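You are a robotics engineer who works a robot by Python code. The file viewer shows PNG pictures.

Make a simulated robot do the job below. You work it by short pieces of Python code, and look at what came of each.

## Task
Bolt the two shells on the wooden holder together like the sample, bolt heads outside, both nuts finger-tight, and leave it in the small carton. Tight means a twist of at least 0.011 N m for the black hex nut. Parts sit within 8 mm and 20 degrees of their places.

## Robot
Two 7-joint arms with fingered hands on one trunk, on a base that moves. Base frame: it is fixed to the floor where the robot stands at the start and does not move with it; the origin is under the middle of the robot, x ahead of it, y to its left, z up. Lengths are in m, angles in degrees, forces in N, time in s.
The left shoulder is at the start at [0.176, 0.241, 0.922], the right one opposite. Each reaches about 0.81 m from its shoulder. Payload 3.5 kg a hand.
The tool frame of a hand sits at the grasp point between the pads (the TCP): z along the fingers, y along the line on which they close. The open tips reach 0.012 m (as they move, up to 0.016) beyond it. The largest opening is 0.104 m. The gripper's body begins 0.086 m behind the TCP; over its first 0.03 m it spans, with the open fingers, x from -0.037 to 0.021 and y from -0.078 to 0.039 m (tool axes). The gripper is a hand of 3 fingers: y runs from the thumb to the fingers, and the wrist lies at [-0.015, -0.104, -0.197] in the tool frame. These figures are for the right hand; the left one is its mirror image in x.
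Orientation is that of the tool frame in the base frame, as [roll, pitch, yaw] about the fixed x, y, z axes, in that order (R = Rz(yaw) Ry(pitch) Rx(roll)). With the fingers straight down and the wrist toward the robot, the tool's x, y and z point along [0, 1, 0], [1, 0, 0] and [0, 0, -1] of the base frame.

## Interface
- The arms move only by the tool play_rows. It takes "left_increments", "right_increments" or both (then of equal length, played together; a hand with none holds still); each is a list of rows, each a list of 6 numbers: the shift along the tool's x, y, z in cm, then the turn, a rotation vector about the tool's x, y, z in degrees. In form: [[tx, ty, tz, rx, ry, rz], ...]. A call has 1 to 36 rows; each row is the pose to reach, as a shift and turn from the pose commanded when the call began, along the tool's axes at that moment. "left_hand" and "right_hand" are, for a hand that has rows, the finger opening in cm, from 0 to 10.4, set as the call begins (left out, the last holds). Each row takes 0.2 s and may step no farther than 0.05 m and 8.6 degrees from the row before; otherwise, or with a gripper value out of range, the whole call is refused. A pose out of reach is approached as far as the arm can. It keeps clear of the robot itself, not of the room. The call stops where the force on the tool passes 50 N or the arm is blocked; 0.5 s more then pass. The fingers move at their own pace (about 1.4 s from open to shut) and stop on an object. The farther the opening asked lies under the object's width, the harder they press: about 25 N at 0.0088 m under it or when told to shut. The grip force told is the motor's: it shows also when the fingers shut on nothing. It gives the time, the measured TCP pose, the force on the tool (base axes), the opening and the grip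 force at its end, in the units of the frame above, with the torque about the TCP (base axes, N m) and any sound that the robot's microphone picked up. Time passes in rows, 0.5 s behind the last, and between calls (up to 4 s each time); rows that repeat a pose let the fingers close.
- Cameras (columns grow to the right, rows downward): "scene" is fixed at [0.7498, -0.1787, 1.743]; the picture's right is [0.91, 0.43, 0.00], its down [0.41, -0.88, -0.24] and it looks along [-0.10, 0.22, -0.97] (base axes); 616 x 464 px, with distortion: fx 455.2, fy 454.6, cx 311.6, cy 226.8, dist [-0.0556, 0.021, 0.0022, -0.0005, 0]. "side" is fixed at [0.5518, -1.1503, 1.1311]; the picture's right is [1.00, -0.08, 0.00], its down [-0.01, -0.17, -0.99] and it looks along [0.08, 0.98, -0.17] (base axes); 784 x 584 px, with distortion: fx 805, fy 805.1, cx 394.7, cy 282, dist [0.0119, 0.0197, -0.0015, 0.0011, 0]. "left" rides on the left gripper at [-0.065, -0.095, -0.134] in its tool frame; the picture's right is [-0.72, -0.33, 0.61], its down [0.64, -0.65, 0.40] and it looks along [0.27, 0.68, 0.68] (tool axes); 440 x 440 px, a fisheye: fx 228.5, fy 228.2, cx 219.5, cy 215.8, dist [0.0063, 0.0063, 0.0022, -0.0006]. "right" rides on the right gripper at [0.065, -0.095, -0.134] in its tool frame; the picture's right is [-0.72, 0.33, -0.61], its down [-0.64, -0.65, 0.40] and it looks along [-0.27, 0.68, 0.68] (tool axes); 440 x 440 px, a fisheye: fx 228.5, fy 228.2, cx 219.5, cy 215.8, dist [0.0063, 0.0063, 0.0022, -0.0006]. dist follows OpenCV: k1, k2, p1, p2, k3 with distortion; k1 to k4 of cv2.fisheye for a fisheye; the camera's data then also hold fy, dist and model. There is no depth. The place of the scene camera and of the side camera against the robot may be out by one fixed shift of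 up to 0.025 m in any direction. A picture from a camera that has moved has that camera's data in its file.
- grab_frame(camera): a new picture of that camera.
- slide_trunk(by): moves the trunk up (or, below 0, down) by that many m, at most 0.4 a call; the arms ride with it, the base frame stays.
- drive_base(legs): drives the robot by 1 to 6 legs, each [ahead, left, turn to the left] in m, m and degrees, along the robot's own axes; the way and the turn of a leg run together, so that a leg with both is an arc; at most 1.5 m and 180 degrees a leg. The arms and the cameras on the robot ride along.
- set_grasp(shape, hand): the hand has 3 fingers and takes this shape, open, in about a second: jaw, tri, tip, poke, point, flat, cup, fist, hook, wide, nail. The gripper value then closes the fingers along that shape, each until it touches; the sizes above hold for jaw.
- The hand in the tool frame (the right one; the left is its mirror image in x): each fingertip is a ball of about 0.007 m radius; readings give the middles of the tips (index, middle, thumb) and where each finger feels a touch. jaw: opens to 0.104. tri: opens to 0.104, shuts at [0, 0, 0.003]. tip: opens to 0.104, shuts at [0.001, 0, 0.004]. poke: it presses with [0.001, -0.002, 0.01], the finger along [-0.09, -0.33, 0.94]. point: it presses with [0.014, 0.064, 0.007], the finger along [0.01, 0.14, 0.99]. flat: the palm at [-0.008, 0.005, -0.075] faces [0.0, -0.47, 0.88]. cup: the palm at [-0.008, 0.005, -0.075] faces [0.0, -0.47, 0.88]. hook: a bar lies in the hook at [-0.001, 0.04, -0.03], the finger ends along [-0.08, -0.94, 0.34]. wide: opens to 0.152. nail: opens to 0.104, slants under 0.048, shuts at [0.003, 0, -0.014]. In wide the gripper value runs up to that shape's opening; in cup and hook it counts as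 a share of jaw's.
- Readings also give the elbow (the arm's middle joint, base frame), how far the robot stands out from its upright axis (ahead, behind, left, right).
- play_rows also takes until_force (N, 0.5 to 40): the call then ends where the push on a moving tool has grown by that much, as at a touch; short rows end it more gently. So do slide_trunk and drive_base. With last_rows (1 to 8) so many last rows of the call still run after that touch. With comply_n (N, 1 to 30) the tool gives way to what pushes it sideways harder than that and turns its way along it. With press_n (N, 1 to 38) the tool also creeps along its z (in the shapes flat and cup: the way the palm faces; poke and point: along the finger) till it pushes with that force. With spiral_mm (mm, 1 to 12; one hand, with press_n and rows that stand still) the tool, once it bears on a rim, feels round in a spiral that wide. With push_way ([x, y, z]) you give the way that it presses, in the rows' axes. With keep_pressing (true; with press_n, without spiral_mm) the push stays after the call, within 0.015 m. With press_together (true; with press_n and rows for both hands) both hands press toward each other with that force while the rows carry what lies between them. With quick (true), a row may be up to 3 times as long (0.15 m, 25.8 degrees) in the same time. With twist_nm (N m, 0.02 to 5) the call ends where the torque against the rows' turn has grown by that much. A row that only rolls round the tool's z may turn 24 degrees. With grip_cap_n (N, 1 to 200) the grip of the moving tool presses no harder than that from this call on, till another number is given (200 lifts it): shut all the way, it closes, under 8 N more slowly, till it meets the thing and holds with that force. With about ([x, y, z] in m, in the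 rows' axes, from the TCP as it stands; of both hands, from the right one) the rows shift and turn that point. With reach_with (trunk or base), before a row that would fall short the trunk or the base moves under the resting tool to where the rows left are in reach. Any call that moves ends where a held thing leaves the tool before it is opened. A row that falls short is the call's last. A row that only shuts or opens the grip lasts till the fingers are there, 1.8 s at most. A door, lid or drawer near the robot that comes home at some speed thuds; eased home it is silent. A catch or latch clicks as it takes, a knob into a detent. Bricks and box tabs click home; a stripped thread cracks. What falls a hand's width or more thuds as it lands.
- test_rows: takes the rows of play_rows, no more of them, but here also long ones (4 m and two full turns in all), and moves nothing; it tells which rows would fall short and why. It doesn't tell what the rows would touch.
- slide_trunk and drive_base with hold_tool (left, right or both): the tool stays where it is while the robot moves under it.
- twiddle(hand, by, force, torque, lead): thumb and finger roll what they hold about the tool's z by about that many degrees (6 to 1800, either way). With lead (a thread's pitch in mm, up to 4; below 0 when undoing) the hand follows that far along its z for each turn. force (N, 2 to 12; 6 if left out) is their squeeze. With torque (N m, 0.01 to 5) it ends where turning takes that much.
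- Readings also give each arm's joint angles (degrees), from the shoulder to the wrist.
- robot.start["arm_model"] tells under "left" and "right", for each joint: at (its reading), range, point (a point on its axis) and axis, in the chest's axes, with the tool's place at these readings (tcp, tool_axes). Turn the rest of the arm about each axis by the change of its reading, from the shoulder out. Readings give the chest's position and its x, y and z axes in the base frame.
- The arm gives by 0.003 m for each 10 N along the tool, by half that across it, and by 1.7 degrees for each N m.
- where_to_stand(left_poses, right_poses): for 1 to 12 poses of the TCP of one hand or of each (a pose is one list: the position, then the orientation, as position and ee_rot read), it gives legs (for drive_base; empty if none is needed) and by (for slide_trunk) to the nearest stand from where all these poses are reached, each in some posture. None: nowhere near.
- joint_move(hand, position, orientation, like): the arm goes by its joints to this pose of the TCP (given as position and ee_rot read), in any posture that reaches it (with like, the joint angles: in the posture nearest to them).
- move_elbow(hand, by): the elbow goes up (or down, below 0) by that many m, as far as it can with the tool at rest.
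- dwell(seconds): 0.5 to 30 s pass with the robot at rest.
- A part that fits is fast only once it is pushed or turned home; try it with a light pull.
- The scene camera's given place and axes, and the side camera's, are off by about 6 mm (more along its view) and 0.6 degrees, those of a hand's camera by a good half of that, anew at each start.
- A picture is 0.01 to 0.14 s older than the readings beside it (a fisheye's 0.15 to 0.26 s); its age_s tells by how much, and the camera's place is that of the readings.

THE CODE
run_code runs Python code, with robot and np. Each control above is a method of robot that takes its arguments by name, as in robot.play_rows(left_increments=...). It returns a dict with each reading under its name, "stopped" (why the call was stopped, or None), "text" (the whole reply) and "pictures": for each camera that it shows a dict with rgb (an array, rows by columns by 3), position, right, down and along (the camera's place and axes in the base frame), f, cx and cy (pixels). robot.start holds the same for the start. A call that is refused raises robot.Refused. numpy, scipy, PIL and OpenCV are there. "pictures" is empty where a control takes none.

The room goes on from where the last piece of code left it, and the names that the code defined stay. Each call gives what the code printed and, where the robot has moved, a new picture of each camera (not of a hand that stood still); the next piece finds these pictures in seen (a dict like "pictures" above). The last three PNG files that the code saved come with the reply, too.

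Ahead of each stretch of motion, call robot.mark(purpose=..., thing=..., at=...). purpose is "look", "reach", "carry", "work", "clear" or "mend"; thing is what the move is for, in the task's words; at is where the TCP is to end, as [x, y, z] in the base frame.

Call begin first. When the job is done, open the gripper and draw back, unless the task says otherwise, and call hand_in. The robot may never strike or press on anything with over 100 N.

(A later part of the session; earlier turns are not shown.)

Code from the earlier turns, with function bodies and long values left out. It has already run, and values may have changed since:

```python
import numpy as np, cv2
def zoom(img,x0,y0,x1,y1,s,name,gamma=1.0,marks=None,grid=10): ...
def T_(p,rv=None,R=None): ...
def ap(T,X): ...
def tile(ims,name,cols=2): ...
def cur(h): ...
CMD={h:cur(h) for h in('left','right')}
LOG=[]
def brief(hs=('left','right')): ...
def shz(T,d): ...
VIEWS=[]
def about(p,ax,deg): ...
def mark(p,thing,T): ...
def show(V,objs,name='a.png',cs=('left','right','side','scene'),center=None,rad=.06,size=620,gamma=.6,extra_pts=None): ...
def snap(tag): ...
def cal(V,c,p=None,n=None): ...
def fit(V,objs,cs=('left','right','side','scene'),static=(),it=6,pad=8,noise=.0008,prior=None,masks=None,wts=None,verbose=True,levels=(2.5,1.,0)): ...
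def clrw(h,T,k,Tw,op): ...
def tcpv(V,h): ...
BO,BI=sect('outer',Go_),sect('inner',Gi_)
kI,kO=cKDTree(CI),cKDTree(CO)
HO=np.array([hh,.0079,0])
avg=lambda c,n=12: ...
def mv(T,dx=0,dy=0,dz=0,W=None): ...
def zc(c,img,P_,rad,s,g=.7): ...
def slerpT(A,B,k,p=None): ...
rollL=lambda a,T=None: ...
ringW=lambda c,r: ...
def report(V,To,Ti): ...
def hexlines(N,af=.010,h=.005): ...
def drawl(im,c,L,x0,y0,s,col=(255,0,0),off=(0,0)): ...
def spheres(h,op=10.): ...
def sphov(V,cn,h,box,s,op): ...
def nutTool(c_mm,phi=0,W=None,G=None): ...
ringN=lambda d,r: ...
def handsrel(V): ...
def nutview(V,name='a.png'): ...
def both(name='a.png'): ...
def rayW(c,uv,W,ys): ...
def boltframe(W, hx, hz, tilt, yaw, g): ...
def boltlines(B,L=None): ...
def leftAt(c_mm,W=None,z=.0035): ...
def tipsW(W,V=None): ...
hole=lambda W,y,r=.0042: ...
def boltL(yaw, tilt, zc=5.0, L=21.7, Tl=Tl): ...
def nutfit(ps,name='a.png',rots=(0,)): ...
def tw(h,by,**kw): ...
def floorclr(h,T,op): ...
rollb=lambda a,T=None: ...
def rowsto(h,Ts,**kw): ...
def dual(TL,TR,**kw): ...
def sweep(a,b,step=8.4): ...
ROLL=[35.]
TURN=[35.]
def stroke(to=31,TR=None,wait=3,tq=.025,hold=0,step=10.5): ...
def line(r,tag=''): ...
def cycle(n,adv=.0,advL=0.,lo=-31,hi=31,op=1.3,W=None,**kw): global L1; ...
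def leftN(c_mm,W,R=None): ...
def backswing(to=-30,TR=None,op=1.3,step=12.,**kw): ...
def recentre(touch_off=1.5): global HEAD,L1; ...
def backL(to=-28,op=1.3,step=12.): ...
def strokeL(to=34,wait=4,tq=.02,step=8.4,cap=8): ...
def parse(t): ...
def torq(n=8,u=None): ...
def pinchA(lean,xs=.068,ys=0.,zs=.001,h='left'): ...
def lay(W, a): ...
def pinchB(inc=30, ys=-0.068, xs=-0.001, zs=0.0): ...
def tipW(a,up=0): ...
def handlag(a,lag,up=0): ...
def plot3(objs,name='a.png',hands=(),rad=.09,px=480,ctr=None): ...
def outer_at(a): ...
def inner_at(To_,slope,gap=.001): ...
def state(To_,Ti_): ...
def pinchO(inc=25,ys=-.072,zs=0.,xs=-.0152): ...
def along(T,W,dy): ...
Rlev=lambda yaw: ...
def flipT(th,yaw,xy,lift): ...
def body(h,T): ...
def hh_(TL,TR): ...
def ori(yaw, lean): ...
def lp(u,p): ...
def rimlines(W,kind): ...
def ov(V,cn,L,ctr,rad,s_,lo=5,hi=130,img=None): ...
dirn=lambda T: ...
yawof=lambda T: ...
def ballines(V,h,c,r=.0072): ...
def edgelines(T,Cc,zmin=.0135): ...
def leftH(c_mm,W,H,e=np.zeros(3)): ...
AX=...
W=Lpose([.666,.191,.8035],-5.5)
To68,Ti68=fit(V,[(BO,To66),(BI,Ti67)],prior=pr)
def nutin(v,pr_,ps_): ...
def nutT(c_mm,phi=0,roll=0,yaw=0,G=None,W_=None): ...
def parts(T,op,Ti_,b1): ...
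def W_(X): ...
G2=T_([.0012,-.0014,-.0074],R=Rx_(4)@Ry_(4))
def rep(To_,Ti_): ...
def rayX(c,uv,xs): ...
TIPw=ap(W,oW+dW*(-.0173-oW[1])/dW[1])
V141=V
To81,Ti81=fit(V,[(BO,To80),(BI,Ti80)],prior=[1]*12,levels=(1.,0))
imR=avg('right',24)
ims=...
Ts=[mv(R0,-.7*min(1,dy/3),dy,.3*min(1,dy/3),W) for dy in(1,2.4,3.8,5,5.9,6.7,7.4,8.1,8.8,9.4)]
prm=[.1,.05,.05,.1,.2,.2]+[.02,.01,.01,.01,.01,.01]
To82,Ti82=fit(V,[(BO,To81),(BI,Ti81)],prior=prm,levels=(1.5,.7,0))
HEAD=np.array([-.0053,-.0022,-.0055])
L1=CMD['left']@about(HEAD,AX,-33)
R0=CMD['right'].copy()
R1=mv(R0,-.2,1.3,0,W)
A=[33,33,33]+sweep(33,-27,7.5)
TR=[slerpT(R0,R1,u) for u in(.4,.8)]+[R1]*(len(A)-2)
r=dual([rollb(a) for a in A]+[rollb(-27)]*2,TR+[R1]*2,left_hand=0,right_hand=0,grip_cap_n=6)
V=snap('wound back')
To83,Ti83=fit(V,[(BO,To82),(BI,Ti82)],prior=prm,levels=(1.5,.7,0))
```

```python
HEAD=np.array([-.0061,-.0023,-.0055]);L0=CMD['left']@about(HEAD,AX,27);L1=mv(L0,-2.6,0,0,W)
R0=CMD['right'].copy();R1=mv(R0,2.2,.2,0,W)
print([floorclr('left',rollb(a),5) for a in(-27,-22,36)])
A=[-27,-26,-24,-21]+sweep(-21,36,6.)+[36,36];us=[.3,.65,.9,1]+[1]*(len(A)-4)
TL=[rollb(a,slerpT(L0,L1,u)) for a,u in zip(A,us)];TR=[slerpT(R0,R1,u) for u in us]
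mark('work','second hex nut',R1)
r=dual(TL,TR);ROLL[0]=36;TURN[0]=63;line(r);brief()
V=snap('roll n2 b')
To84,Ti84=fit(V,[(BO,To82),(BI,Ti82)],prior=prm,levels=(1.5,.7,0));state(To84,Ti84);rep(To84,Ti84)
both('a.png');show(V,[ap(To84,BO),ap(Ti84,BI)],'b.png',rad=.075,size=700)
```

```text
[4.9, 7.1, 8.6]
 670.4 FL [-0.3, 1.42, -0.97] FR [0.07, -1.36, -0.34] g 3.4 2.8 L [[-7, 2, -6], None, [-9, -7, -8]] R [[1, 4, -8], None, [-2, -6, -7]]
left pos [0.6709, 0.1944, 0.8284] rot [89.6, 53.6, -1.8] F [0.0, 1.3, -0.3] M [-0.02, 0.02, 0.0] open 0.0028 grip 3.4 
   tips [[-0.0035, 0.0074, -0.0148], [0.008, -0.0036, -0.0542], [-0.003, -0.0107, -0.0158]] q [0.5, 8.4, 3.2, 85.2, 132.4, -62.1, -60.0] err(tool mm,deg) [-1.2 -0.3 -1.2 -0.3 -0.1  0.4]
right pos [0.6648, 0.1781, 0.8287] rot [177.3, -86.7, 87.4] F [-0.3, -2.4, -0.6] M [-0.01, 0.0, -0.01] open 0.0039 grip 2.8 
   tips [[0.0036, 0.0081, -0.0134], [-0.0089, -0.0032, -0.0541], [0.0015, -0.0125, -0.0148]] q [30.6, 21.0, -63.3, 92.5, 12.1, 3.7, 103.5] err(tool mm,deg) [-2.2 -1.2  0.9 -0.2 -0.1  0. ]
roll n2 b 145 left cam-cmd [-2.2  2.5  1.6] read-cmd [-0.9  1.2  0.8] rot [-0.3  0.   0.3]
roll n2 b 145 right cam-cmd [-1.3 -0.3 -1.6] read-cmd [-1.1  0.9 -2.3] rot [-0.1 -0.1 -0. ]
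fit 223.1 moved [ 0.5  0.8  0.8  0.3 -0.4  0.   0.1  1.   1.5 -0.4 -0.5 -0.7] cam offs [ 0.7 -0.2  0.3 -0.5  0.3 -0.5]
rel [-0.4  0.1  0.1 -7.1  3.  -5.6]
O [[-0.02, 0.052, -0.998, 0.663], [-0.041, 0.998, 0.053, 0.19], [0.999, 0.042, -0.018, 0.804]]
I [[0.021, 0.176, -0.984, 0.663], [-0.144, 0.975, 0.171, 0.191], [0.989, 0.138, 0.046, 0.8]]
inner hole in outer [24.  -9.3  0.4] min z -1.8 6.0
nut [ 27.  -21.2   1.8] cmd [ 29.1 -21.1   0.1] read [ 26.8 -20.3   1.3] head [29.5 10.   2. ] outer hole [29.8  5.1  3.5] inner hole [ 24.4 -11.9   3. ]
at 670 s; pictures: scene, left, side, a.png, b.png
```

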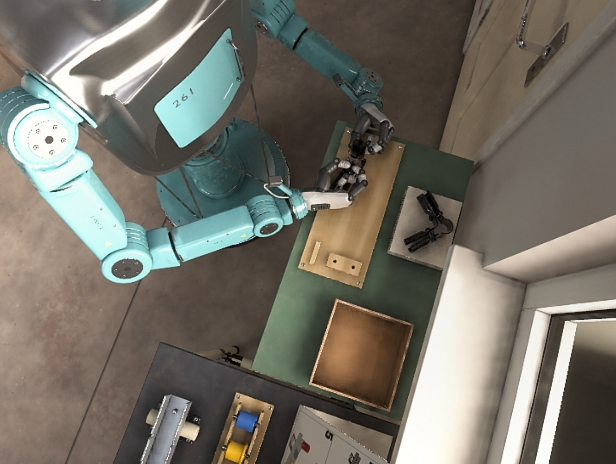

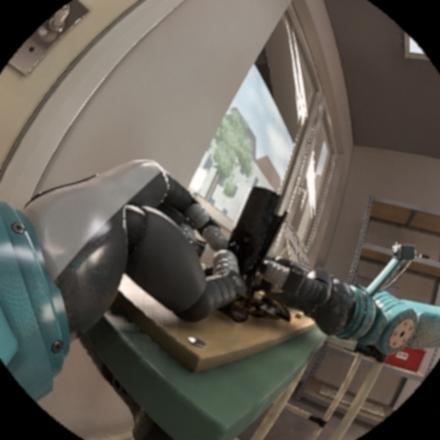

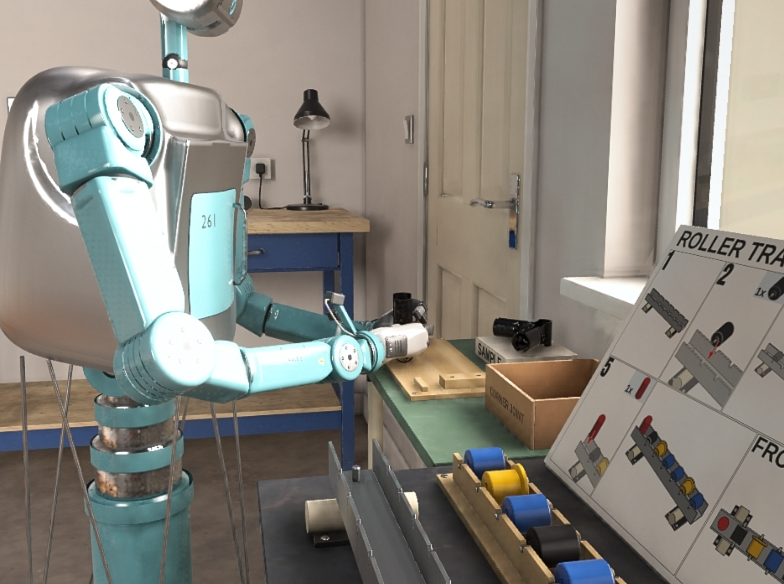

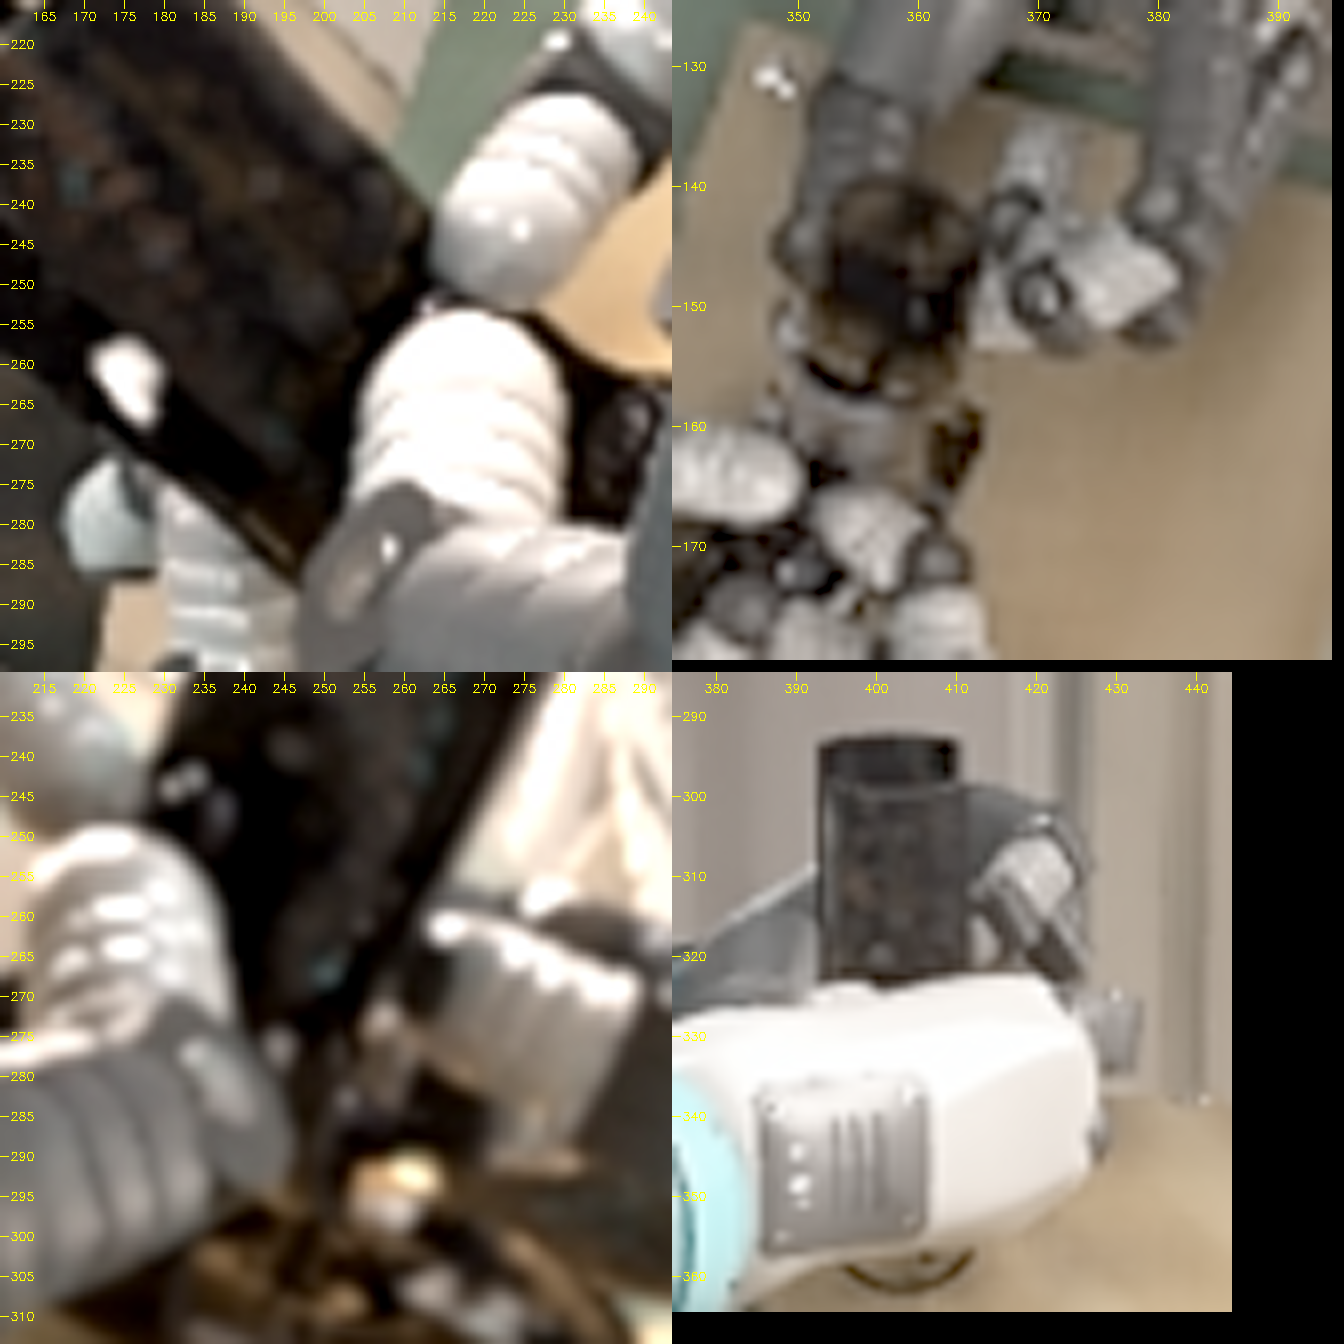

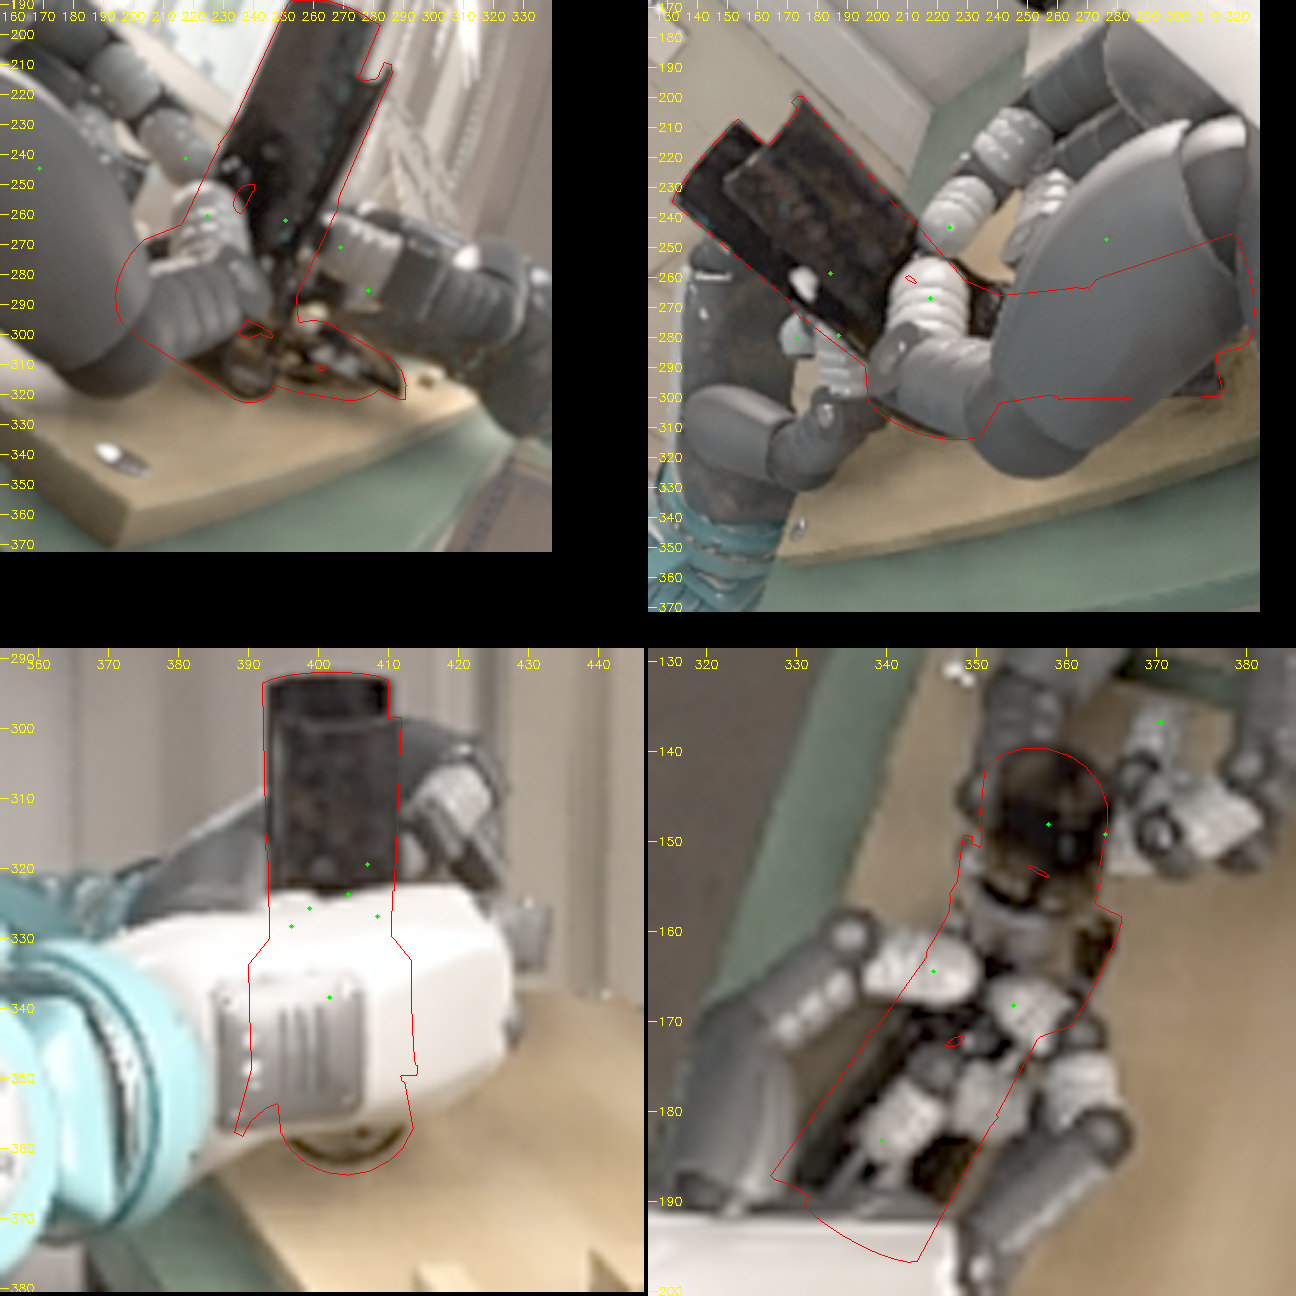

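```python
hp=np.array([-.0079,-.0021,-.0050]);hw=ap(CMD['left'],hp);off=tcpv(V,'left')[:3,3]-CMD['left'][:3,3]
print('head cmd',W_(hw),'actual',W_(hw+off),'outer hole',W_(ap(To84,HO)))
for zz in(-.005,-.006,-.007):
    NH2=np.array([-.0028,-.0018,zz]);Lx=T_(hw-L1[:3,:3]@NH2,R=L1[:3,:3]);o=[]
    for a in(-28,-14,0,14,34):
        T=Lx@about(NH2,AX,a);T[:3,3]+=off;o.append((clrw('left',T,kO,To84,4),clrw('left',T,kO,To84,13),floorclr('left',T,5)))
    print(zz,o)
T=CMD['left'].copy();T[:3,3]+=off;print('now',clrw('left',T,kO,To84,4),'at 124',clrw('left',tcpv(VIEWS[124],'left'),kO,To68,4))
for l in LOG[-1:]:print(l[:1500])
```

```text
head cmd [29.3  7.3  1.1] actual [31.2  9.4  2.8] outer hole [29.8  5.1  3.5]
-0.005 [(3.6, 3.3, 11.0), (4.5, 4.5, 17.8), (4.4, 4.3, 24.6), (4.3, 4.2, 28.5), (3.8, 3.6, 15.6)]
-0.006 [(3.0, 2.6, 11.0), (3.5, 3.5, 17.8), (3.4, 3.3, 24.6), (3.3, 3.2, 25.5), (3.2, 2.9, 15.6)]
-0.007 [(2.4, 1.9, 11.0), (2.5, 2.5, 17.8), (2.4, 2.3, 23.3), (2.3, 2.2, 25.5), (2.2, 2.0, 15.6)]
now 2.9 at 124 3.3
t: 670.4
left_position: [0.6709, 0.1944, 0.8284]
left_ee_rot: [89.6, 53.6, -1.8]
left_ft_force: [0.0, 1.3, -0.3]
left_mean force: [-0.3, 1.42, -0.97]
left_ft_torque: [-0.02, 0.02, 0.0]
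left_opening: 0.0028
left_grip_force: 3.4
left_shape: nail
left_fingertips: [[-0.0035, 0.0074, -0.0148], [0.008, -0.0036, -0.0542], [-0.003, -0.0107, -0.0158]]
left_touch: [[-0.0071, 0.0016, -0.0065], -, [-0.0086, -0.007, -0.0081]]
left_joint angles: [0.5, 8.4, 3.2, 85.2, 132.4, -62.1, -60.0]
left_elbow: [0.3405, 0.4274, 0.8482]
right_position: [0.6648, 0.1781, 0.8287]
right_ee_rot: [177.3, -86.7, 87.4]
right_ft_force: [-0.3, -2.4, -0.6]
right_mean force: [0.07, -1.36, -0.34]
right_ft_torque: [-0.01, 0.0, -0.01]
right_opening: 0.0039
right_grip_force: 2.8
right_shape: nail
right_fingertips: [[0.0036, 0.0081, -0.0134], [-0.0089, -0.0032, -0.0541], [0.0015, -0.0125, -0.0148]]
right_touch: [[0.0013, 0.0041, -0.0081], -, [-0.0018, -0.0061, -0.007]]
right_joint angles: [30.6, 21.0, -63.3, 92.5, 12.1, 3.7, 103.5]
right_elbow: [0.3436, -0.1994, 0.8797]
left joints allow a turn about the tool's z of: [120.0, -240.0]
right joints allow a turn about the tool's z of: [180.0, -80.0]
trunk travel left (down, up): [-0.245, 0.509]
robot x, y, heading: [0.2153, 0.16, -11.8]
stands out: [0.488, 0.24, 0.369, 0.397]
chest position: [0.2818, 0.1458, 1.1501]
chest axes: [[0.9634, -0.2027, -0.1756], [0.2059, 0.9786, 0.0], [0.1718, -0.0361, 0.9845]]
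at 670 s; pictures: none, as the robot has not moved
```

```python
NH=np.array([-.0026,-.0016,-.0072]);hw2=hw+W[:3,1]*.0005
L1=T_(hw2-L1[:3,:3]@NH,R=L1[:3,:3]);HEAD=NH.copy()
mark('work','second bolt head',rollb(-28))
T0=CMD['left'].copy();A=sweep(36,-28,10)
TL=[T0,T0]+[slerpT(T0@about(hp,AX,a-36),rollb(a),min(1,(k+1)/3)) for k,a in enumerate(A)]
r=rowsto('left',TL,left_hand=1.4,quick=True);ROLL[0]=-28;line(r);brief()
V=snap('left open n2')
To85,Ti85=fit(V,[(BO,To84),(BI,Ti84)],prior=prm,levels=(1.5,.7,0));state(To85,Ti85);rep(To85,Ti85)
imL=avg('left',24);Bm=tcpv(V,'left')@T_(HEAD+[0,0,.003],R=np.eye(3))
tile(ov(V,'left',boltlines(Bm)[:2]+[hole(To85,.0089,.0035)],ap(tcpv(V,'left'),HEAD),24,14,0,110,imL),'b.png',2);both('a.png')
```

```text
t 673.6
  + left_touch : [None, None, [-0.0061, -0.0153, -0.0076]]
  + right_touch : [[-0.0001, 0.004, -0.0079], None, [0.0005, -0.0076, -0.0086]]
  + left joints allow a turn about the tool's z of : [180.0, -170.0]
 673.6 FL [-0.5, 0.6, -0.8] FR [0.1, -0.3, 0.4] g 0.2 3.0 L [None, None, [-6, -15, -8]] R [[0, 4, -8], None, [0, -8, -9]]
left pos [0.664, 0.1932, 0.8316] rot [-90.4, 62.2, 178.1] F [-0.5, 0.6, -0.8] M [0.05, -0.02, -0.03] open 0.0143 grip 0.2 
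   tips [[-0.0034, 0.0154, -0.0146], [0.0096, -0.0037, -0.0464], [-0.0015, -0.0152, -0.015]] q [10.7, 56.8, -44.4, 115.8, 127.6, 1.7, 24.6] err(tool mm,deg) [-0.8 -2.3 -1.5 -0.2  0.1  0.2]
right pos [0.6648, 0.1785, 0.8288] rot [177.3, -86.7, 87.4] F [0.1, -0.3, 0.4] M [0.0, 0.03, -0.03] open 0.004 grip 3.0 
   tips [[0.0043, 0.0087, -0.0131], [-0.0089, -0.0032, -0.0541], [0.0015, -0.0125, -0.0148]] q [30.5, 20.9, -63.3, 92.3, 12.1, 3.8, 103.4] err(tool mm,deg) [-2.1 -1.3  1.3 -0.2 -0.1  0. ]
left open n2 146 left cam-cmd [-1.3  1.3  0.9] read-cmd [-1.6  1.6  1.8] rot [-0.2  0.1  0.3]
left open n2 146 right cam-cmd [-1.2  0.2 -1.6] read-cmd [-1.1  1.3 -2.2] rot [-0.2 -0.1  0. ]
fit 191.5 moved [ 0.5 -1.5 -0.8 -1.6  0.8 -0.7  2.9 -3.6  2.3 -4.4  4.4  8.6] cam offs [ 0.4  0.   0.4 -0.3  0.1 -0.2]
rel [-0.6 -0.6  0.5 -9.9  7.8  4.9]
O [[-0.005, 0.083, -0.997, 0.664], [-0.057, 0.995, 0.083, 0.188], [0.998, 0.057, -0.001, 0.805]]
I [[0.143, 0.247, -0.958, 0.659], [0.005, 0.968, 0.25, 0.184], [0.99, -0.04, 0.138, 0.799]]
inner hole in outer [ 23.2 -10.7   2.3] min z -2.4 15.7
nut [ 27.3 -20.9   1.6] cmd [ 29.1 -21.1   0.1] read [ 26.9 -19.9   1.4] head [30.7  9.   2.2] outer hole [30.6  3.4  1.7] inner hole [ 24.  -14.8   3.7]
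at 674 s; pictures: scene, left, side, b.png, a.png
```

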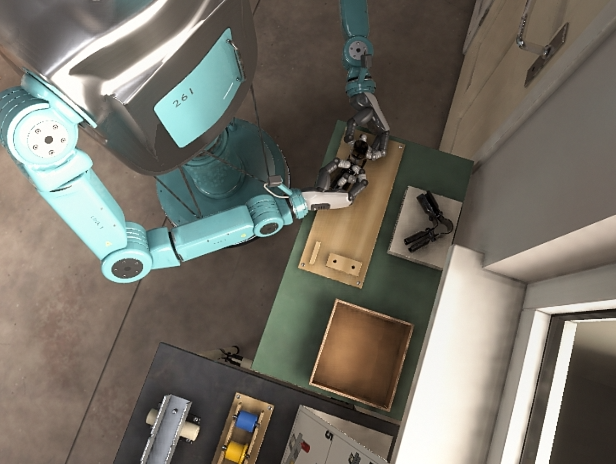

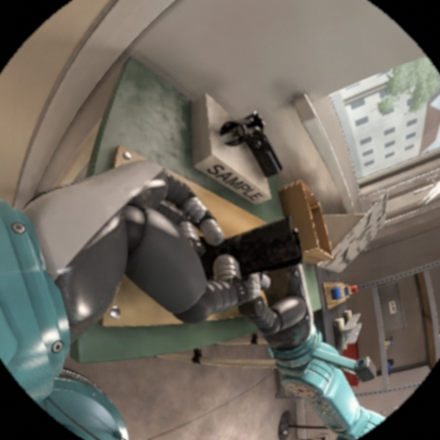

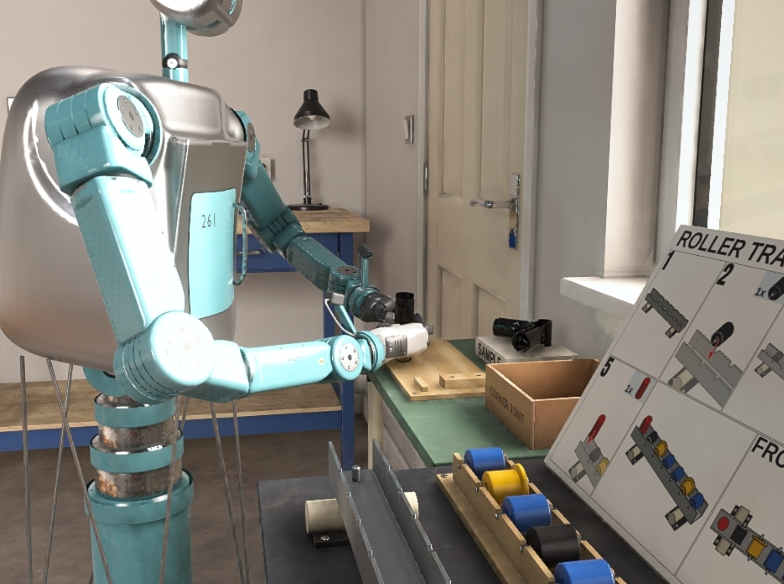

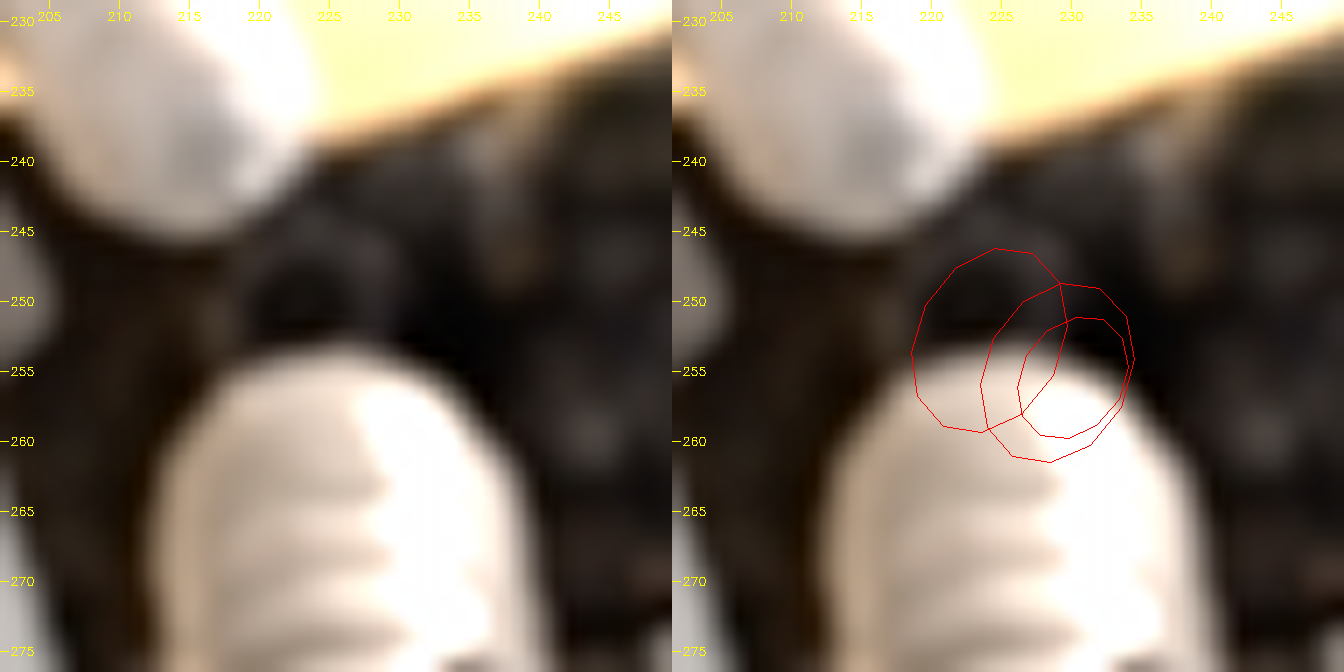

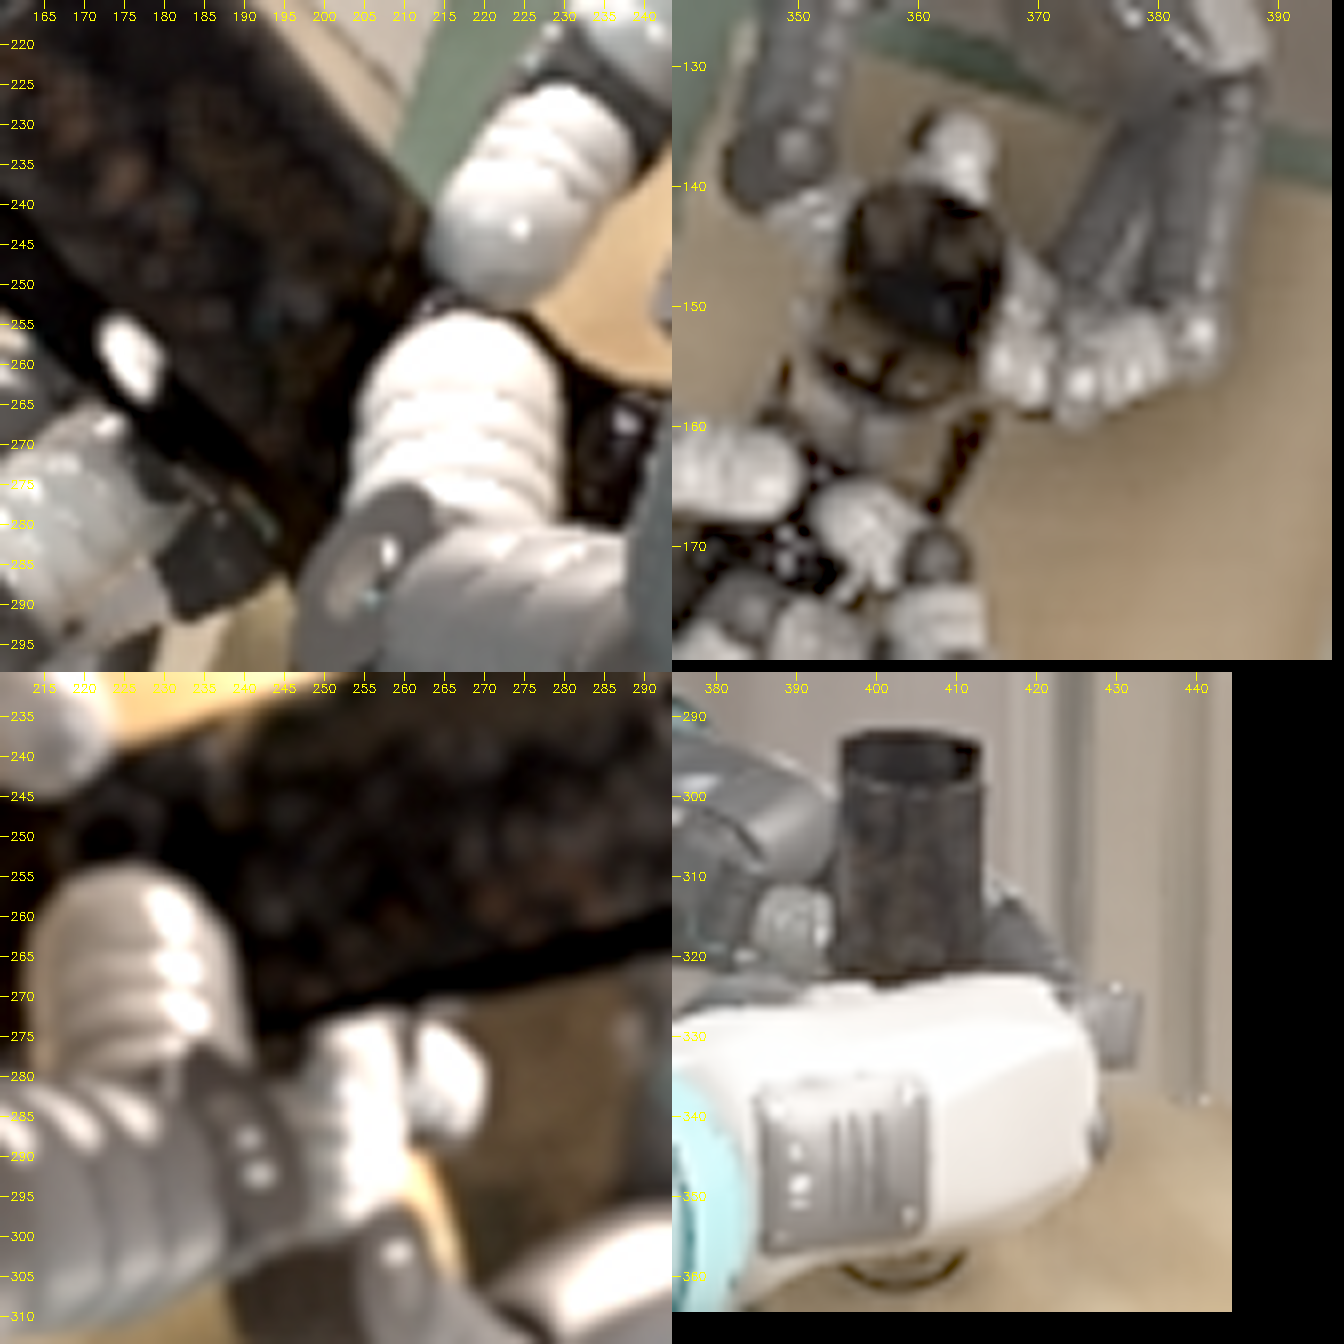

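```python
hw=ap(CMD['left'],np.array([-.0028,.0005,-.0076]))
L0=T_(hw-L1[:3,:3]@NH,R=L1[:3,:3]);L1=mv(shz(L0,[0,0,.0012]),-.8,0,0,W)
A=[-28]*4+sweep(-28,34,7.)+[34,34];us=list(np.interp(np.arange(len(A)),[2,7],[0,1]))
TL=[rollb(a,slerpT(L0,L1,u)) for a,u in zip(A,us)]
mark('work','second bolt',TL[-1])
r=rowsto('left',TL,left_hand=0,grip_cap_n=7);ROLL[0]=34;TURN[0]+=62;line(r);brief()
V=snap('roll n2 c')
To86,Ti86=fit(V,[(BO,To84),(BI,Ti84)],prior=prm,levels=(1.5,.7,0));state(To86,Ti86);rep(To86,Ti86)
both('a.png')
```

```text
t 676.9
  + left_mean force : [0.24, 1.14, -0.33]
  + left_touch : [[-0.0058, 0.0035, -0.0107], None, [-0.0059, -0.006, -0.0081]]
  + right_mean force : [0.24, -1.3, -0.57]
  + right_touch : [[0.0015, 0.0028, -0.0078], None, [-0.0021, -0.0074, -0.0078]]
  + left joints allow a turn about the tool's z of : [120.0, -60.0]
 676.9 FL [0.24, 1.14, -0.33] FR [0.24, -1.3, -0.57] g 3.1 3.0 L [[-6, 4, -11], None, [-6, -6, -8]] R [[2, 3, -8], None, [-2, -7, -8]]
left pos [0.6683, 0.1919, 0.8321] rot [90.3, 55.3, -1.3] F [0.9, 1.2, -1.1] M [-0.01, -0.02, -0.01] open 0.0043 grip 3.1 
   tips [[-0.0036, 0.0073, -0.0144], [0.0084, -0.0037, -0.0554], [-0.0018, -0.0116, -0.0148]] q [-0.5, 8.3, 3.1, 87.4, 130.9, -60.1, -57.3] err(tool mm,deg) [-2.8 -0.3 -1.1 -0.   0.2  0.7]
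right pos [0.6648, 0.1781, 0.8288] rot [177.3, -86.7, 87.4] F [-0.3, -0.5, 0.3] M [0.04, -0.01, -0.02] open 0.0035 grip 3.0 
   tips [[0.0043, 0.0087, -0.0131], [-0.0089, -0.0032, -0.0541], [0.0015, -0.0125, -0.0148]] q [30.5, 21.0, -63.3, 92.4, 12.1, 3.7, 103.4] err(tool mm,deg) [-2.1 -1.2  0.9 -0.2 -0.1  0. ]
roll n2 c 147 left cam-cmd [-0.7  2.5  2. ] read-cmd [-1.8  1.2  2.2] rot [-0.   0.3  0.5]
roll n2 c 147 right cam-cmd [-1.2 -0.3 -1.5] read-cmd [-1.1  0.9 -2.2] rot [-0.2 -0.1 -0. ]
fit 260.4 moved [ 1.1  1.3  0.3 -4.7 -4.1 -2.4  1.2 -0.5 -0.7 -3.1 -7.1 -1.7] cam offs [ 0.2  0.2  0.1  0.5 -0.  -0.4]
rel [-0.4 -0.2 -0.3 -5.9 -0.3 -3.9]
O [[-0.107, 0.141, -0.984, 0.665], [-0.082, 0.985, 0.15, 0.191], [0.991, 0.096, -0.093, 0.806]]
I [[-0.124, 0.234, -0.964, 0.668], [-0.146, 0.957, 0.251, 0.19], [0.981, 0.172, -0.085, 0.803]]
inner hole in outer [ 24.4 -10.9  -1.8] min z -4.2 4.7
nut [ 27.2 -21.4   0.8] cmd [ 29.1 -21.1   0.1] read [ 26.9 -20.3   1.3] head [29.8  9.7 -0.1] outer hole [31.9  5.5  3.4] inner hole [ 26.  -12.8   2.1]
at 677 s; pictures: scene, left, side, a.png
```

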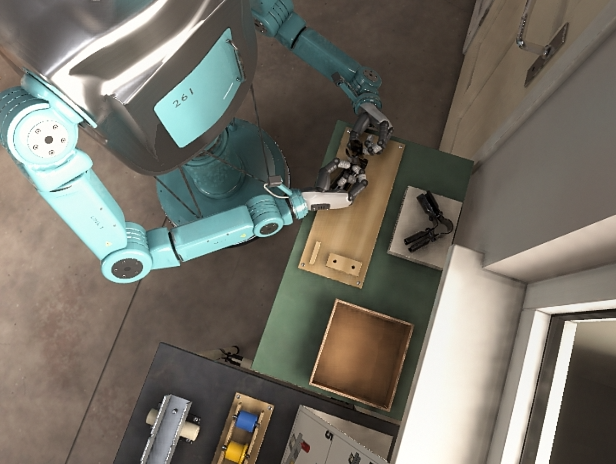

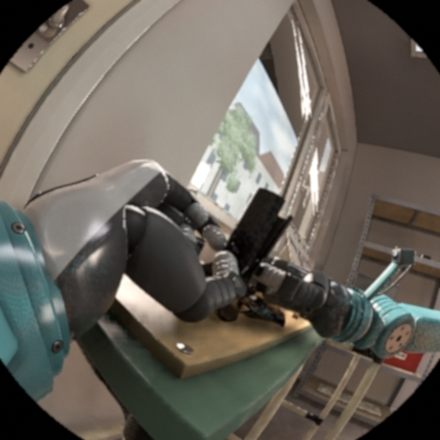

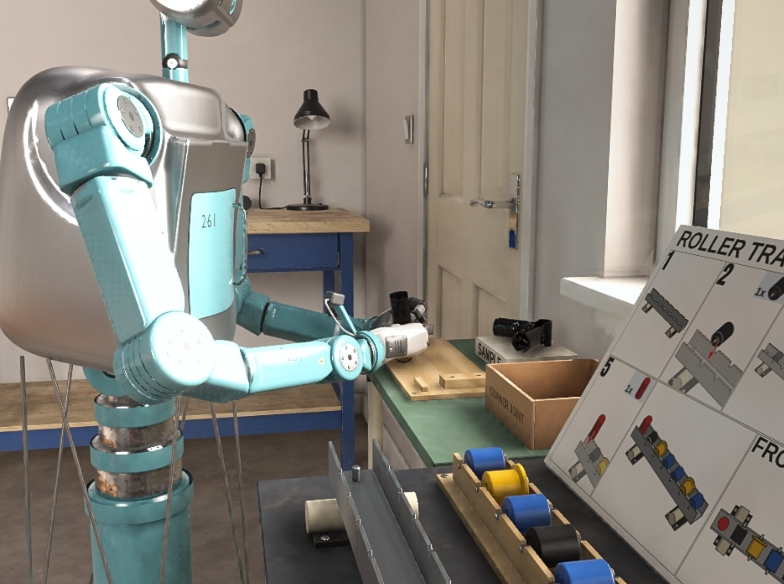

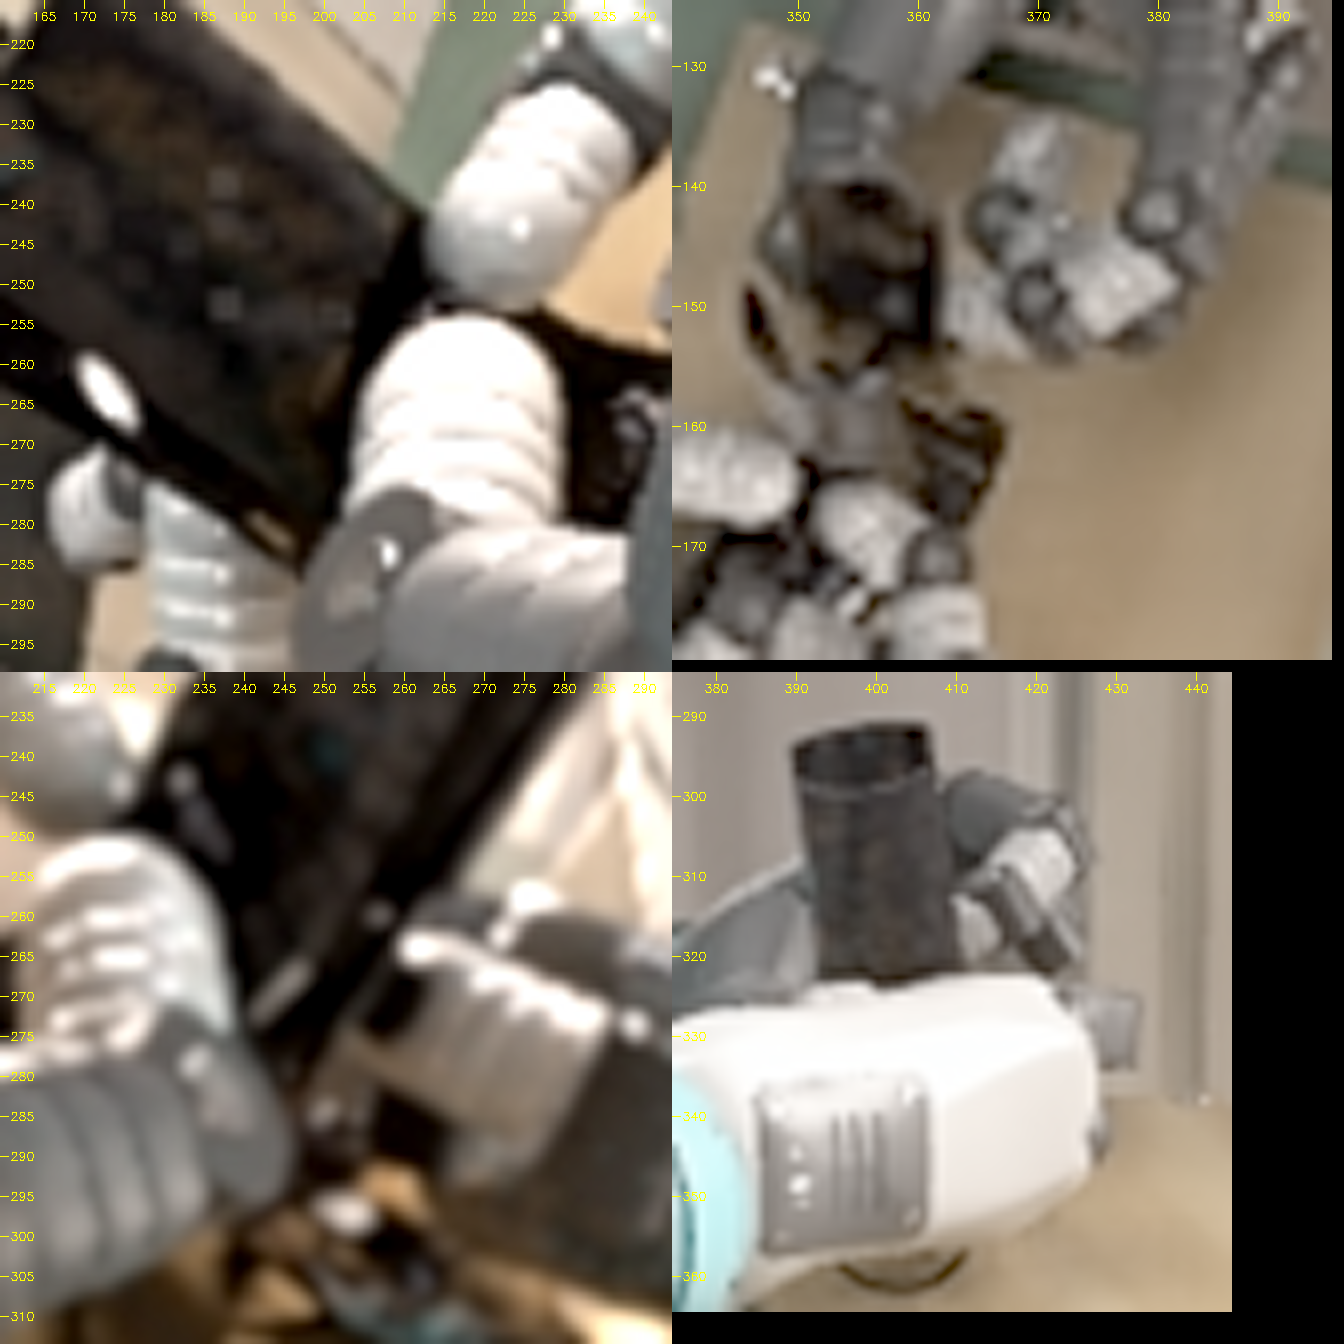

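```python
R0=CMD['right'].copy()
mark('work','second hex nut',mv(R0,0,-4.2,0,W))
r=rowsto('right',[mv(R0,0,dy,0,W) for dy in(-1.2,-2.5,-3.6,-4.2,-4.2,-4.2,-4.2,-4.2)]);line(r);print(W_(ap(cur('right'),G2[:3,3])),W_(ap(cur('left'),HEAD)));brief()
V=snap('pull n2 b')
To87,Ti87=fit(V,[(BO,To86),(BI,Ti86)],prior=prm,levels=(1.5,.7,0));state(To87,Ti87);rep(To87,Ti87)
both('a.png')
```

```text
t 678.7
  + left_mean force : [0.22, 0.67, 0.02]
  + left_touch : [[-0.0057, 0.0029, -0.0106], None, [-0.0053, -0.0061, -0.0082]]
  + right_mean force : [0.45, 0.03, -0.01]
  + right_touch : [[-0.0009, 0.0028, -0.007], None, [-0.0025, -0.0072, -0.0077]]
  + right joints allow a turn about the tool's z of : [180.0, -80.0]
 678.7 FL [0.22, 0.67, 0.02] FR [0.45, 0.03, -0.01] g 2.7 2.6 L [[-6, 3, -11], None, [-5, -6, -8]] R [[-1, 3, -7], None, [-2, -7, -8]]
[ 28.  -24.4  -0.6] [29.7  8.   1.1]
left pos [0.6682, 0.1918, 0.8319] rot [90.5, 55.5, -1.3] F [0.2, 1.1, -0.3] M [-0.01, 0.01, 0.0] open 0.0043 grip 2.7 
   tips [[-0.0036, 0.0073, -0.0144], [0.0078, -0.003, -0.0541], [-0.0018, -0.0116, -0.0148]] q [-0.5, 8.4, 3.1, 87.5, 130.8, -60.0, -57.2] err(tool mm,deg) [-2.7 -0.5 -1.   0.2  0.2  0.5]
right pos [0.6663, 0.1738, 0.8299] rot [177.3, -86.7, 87.4] F [0.3, 0.0, 0.1] M [-0.03, -0.01, -0.02] open 0.0035 grip 2.6 
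   tips [[0.0036, 0.008, -0.0125], [-0.0089, -0.0032, -0.0541], [0.0015, -0.0125, -0.0148]] q [30.8, 21.6, -63.4, 92.7, 12.3, 3.9, 103.6] err(tool mm,deg) [-1.1  0.7  0.9 -0.2 -0.1  0. ]
pull n2 b 148 left cam-cmd [-0.8  2.3  1.9] read-cmd [-1.9  1.1  2. ] rot [0.  0.4 0.4]
pull n2 b 148 right cam-cmd [ 0.4  0.9 -1.6] read-cmd [ 0.8  0.8 -1.1] rot [-0.1 -0.1 -0. ]
fit 287.6 moved [-0.1 -0.3 -0.7 -0.3 -0.8  0.1 -0.2  0.  -0.4  0.4  0.  -0.2] cam offs [ 0.3  0.1  0.1 -0.1  0.   0. ]
rel [-0.4 -0.1 -0.2 -5.2  0.6 -4.2]
O [[-0.122, 0.146, -0.982, 0.666], [-0.078, 0.985, 0.157, 0.191], [0.99, 0.096, -0.108, 0.806]]
I [[-0.125, 0.225, -0.966, 0.668], [-0.15, 0.958, 0.243, 0.19], [0.981, 0.176, -0.086, 0.803]]
inner hole in outer [ 24.3 -10.6  -1.4] min z -4.1 4.3
nut [ 27.5 -24.3  -0.1] cmd [ 29.1 -25.3   0.1] read [ 28.  -24.4  -0.6] head [29.7  9.4 -0.2] outer hole [31.8  5.2  2.9] inner hole [ 25.9 -12.8   1.9]
at 679 s; pictures: scene, right, side, a.png
```

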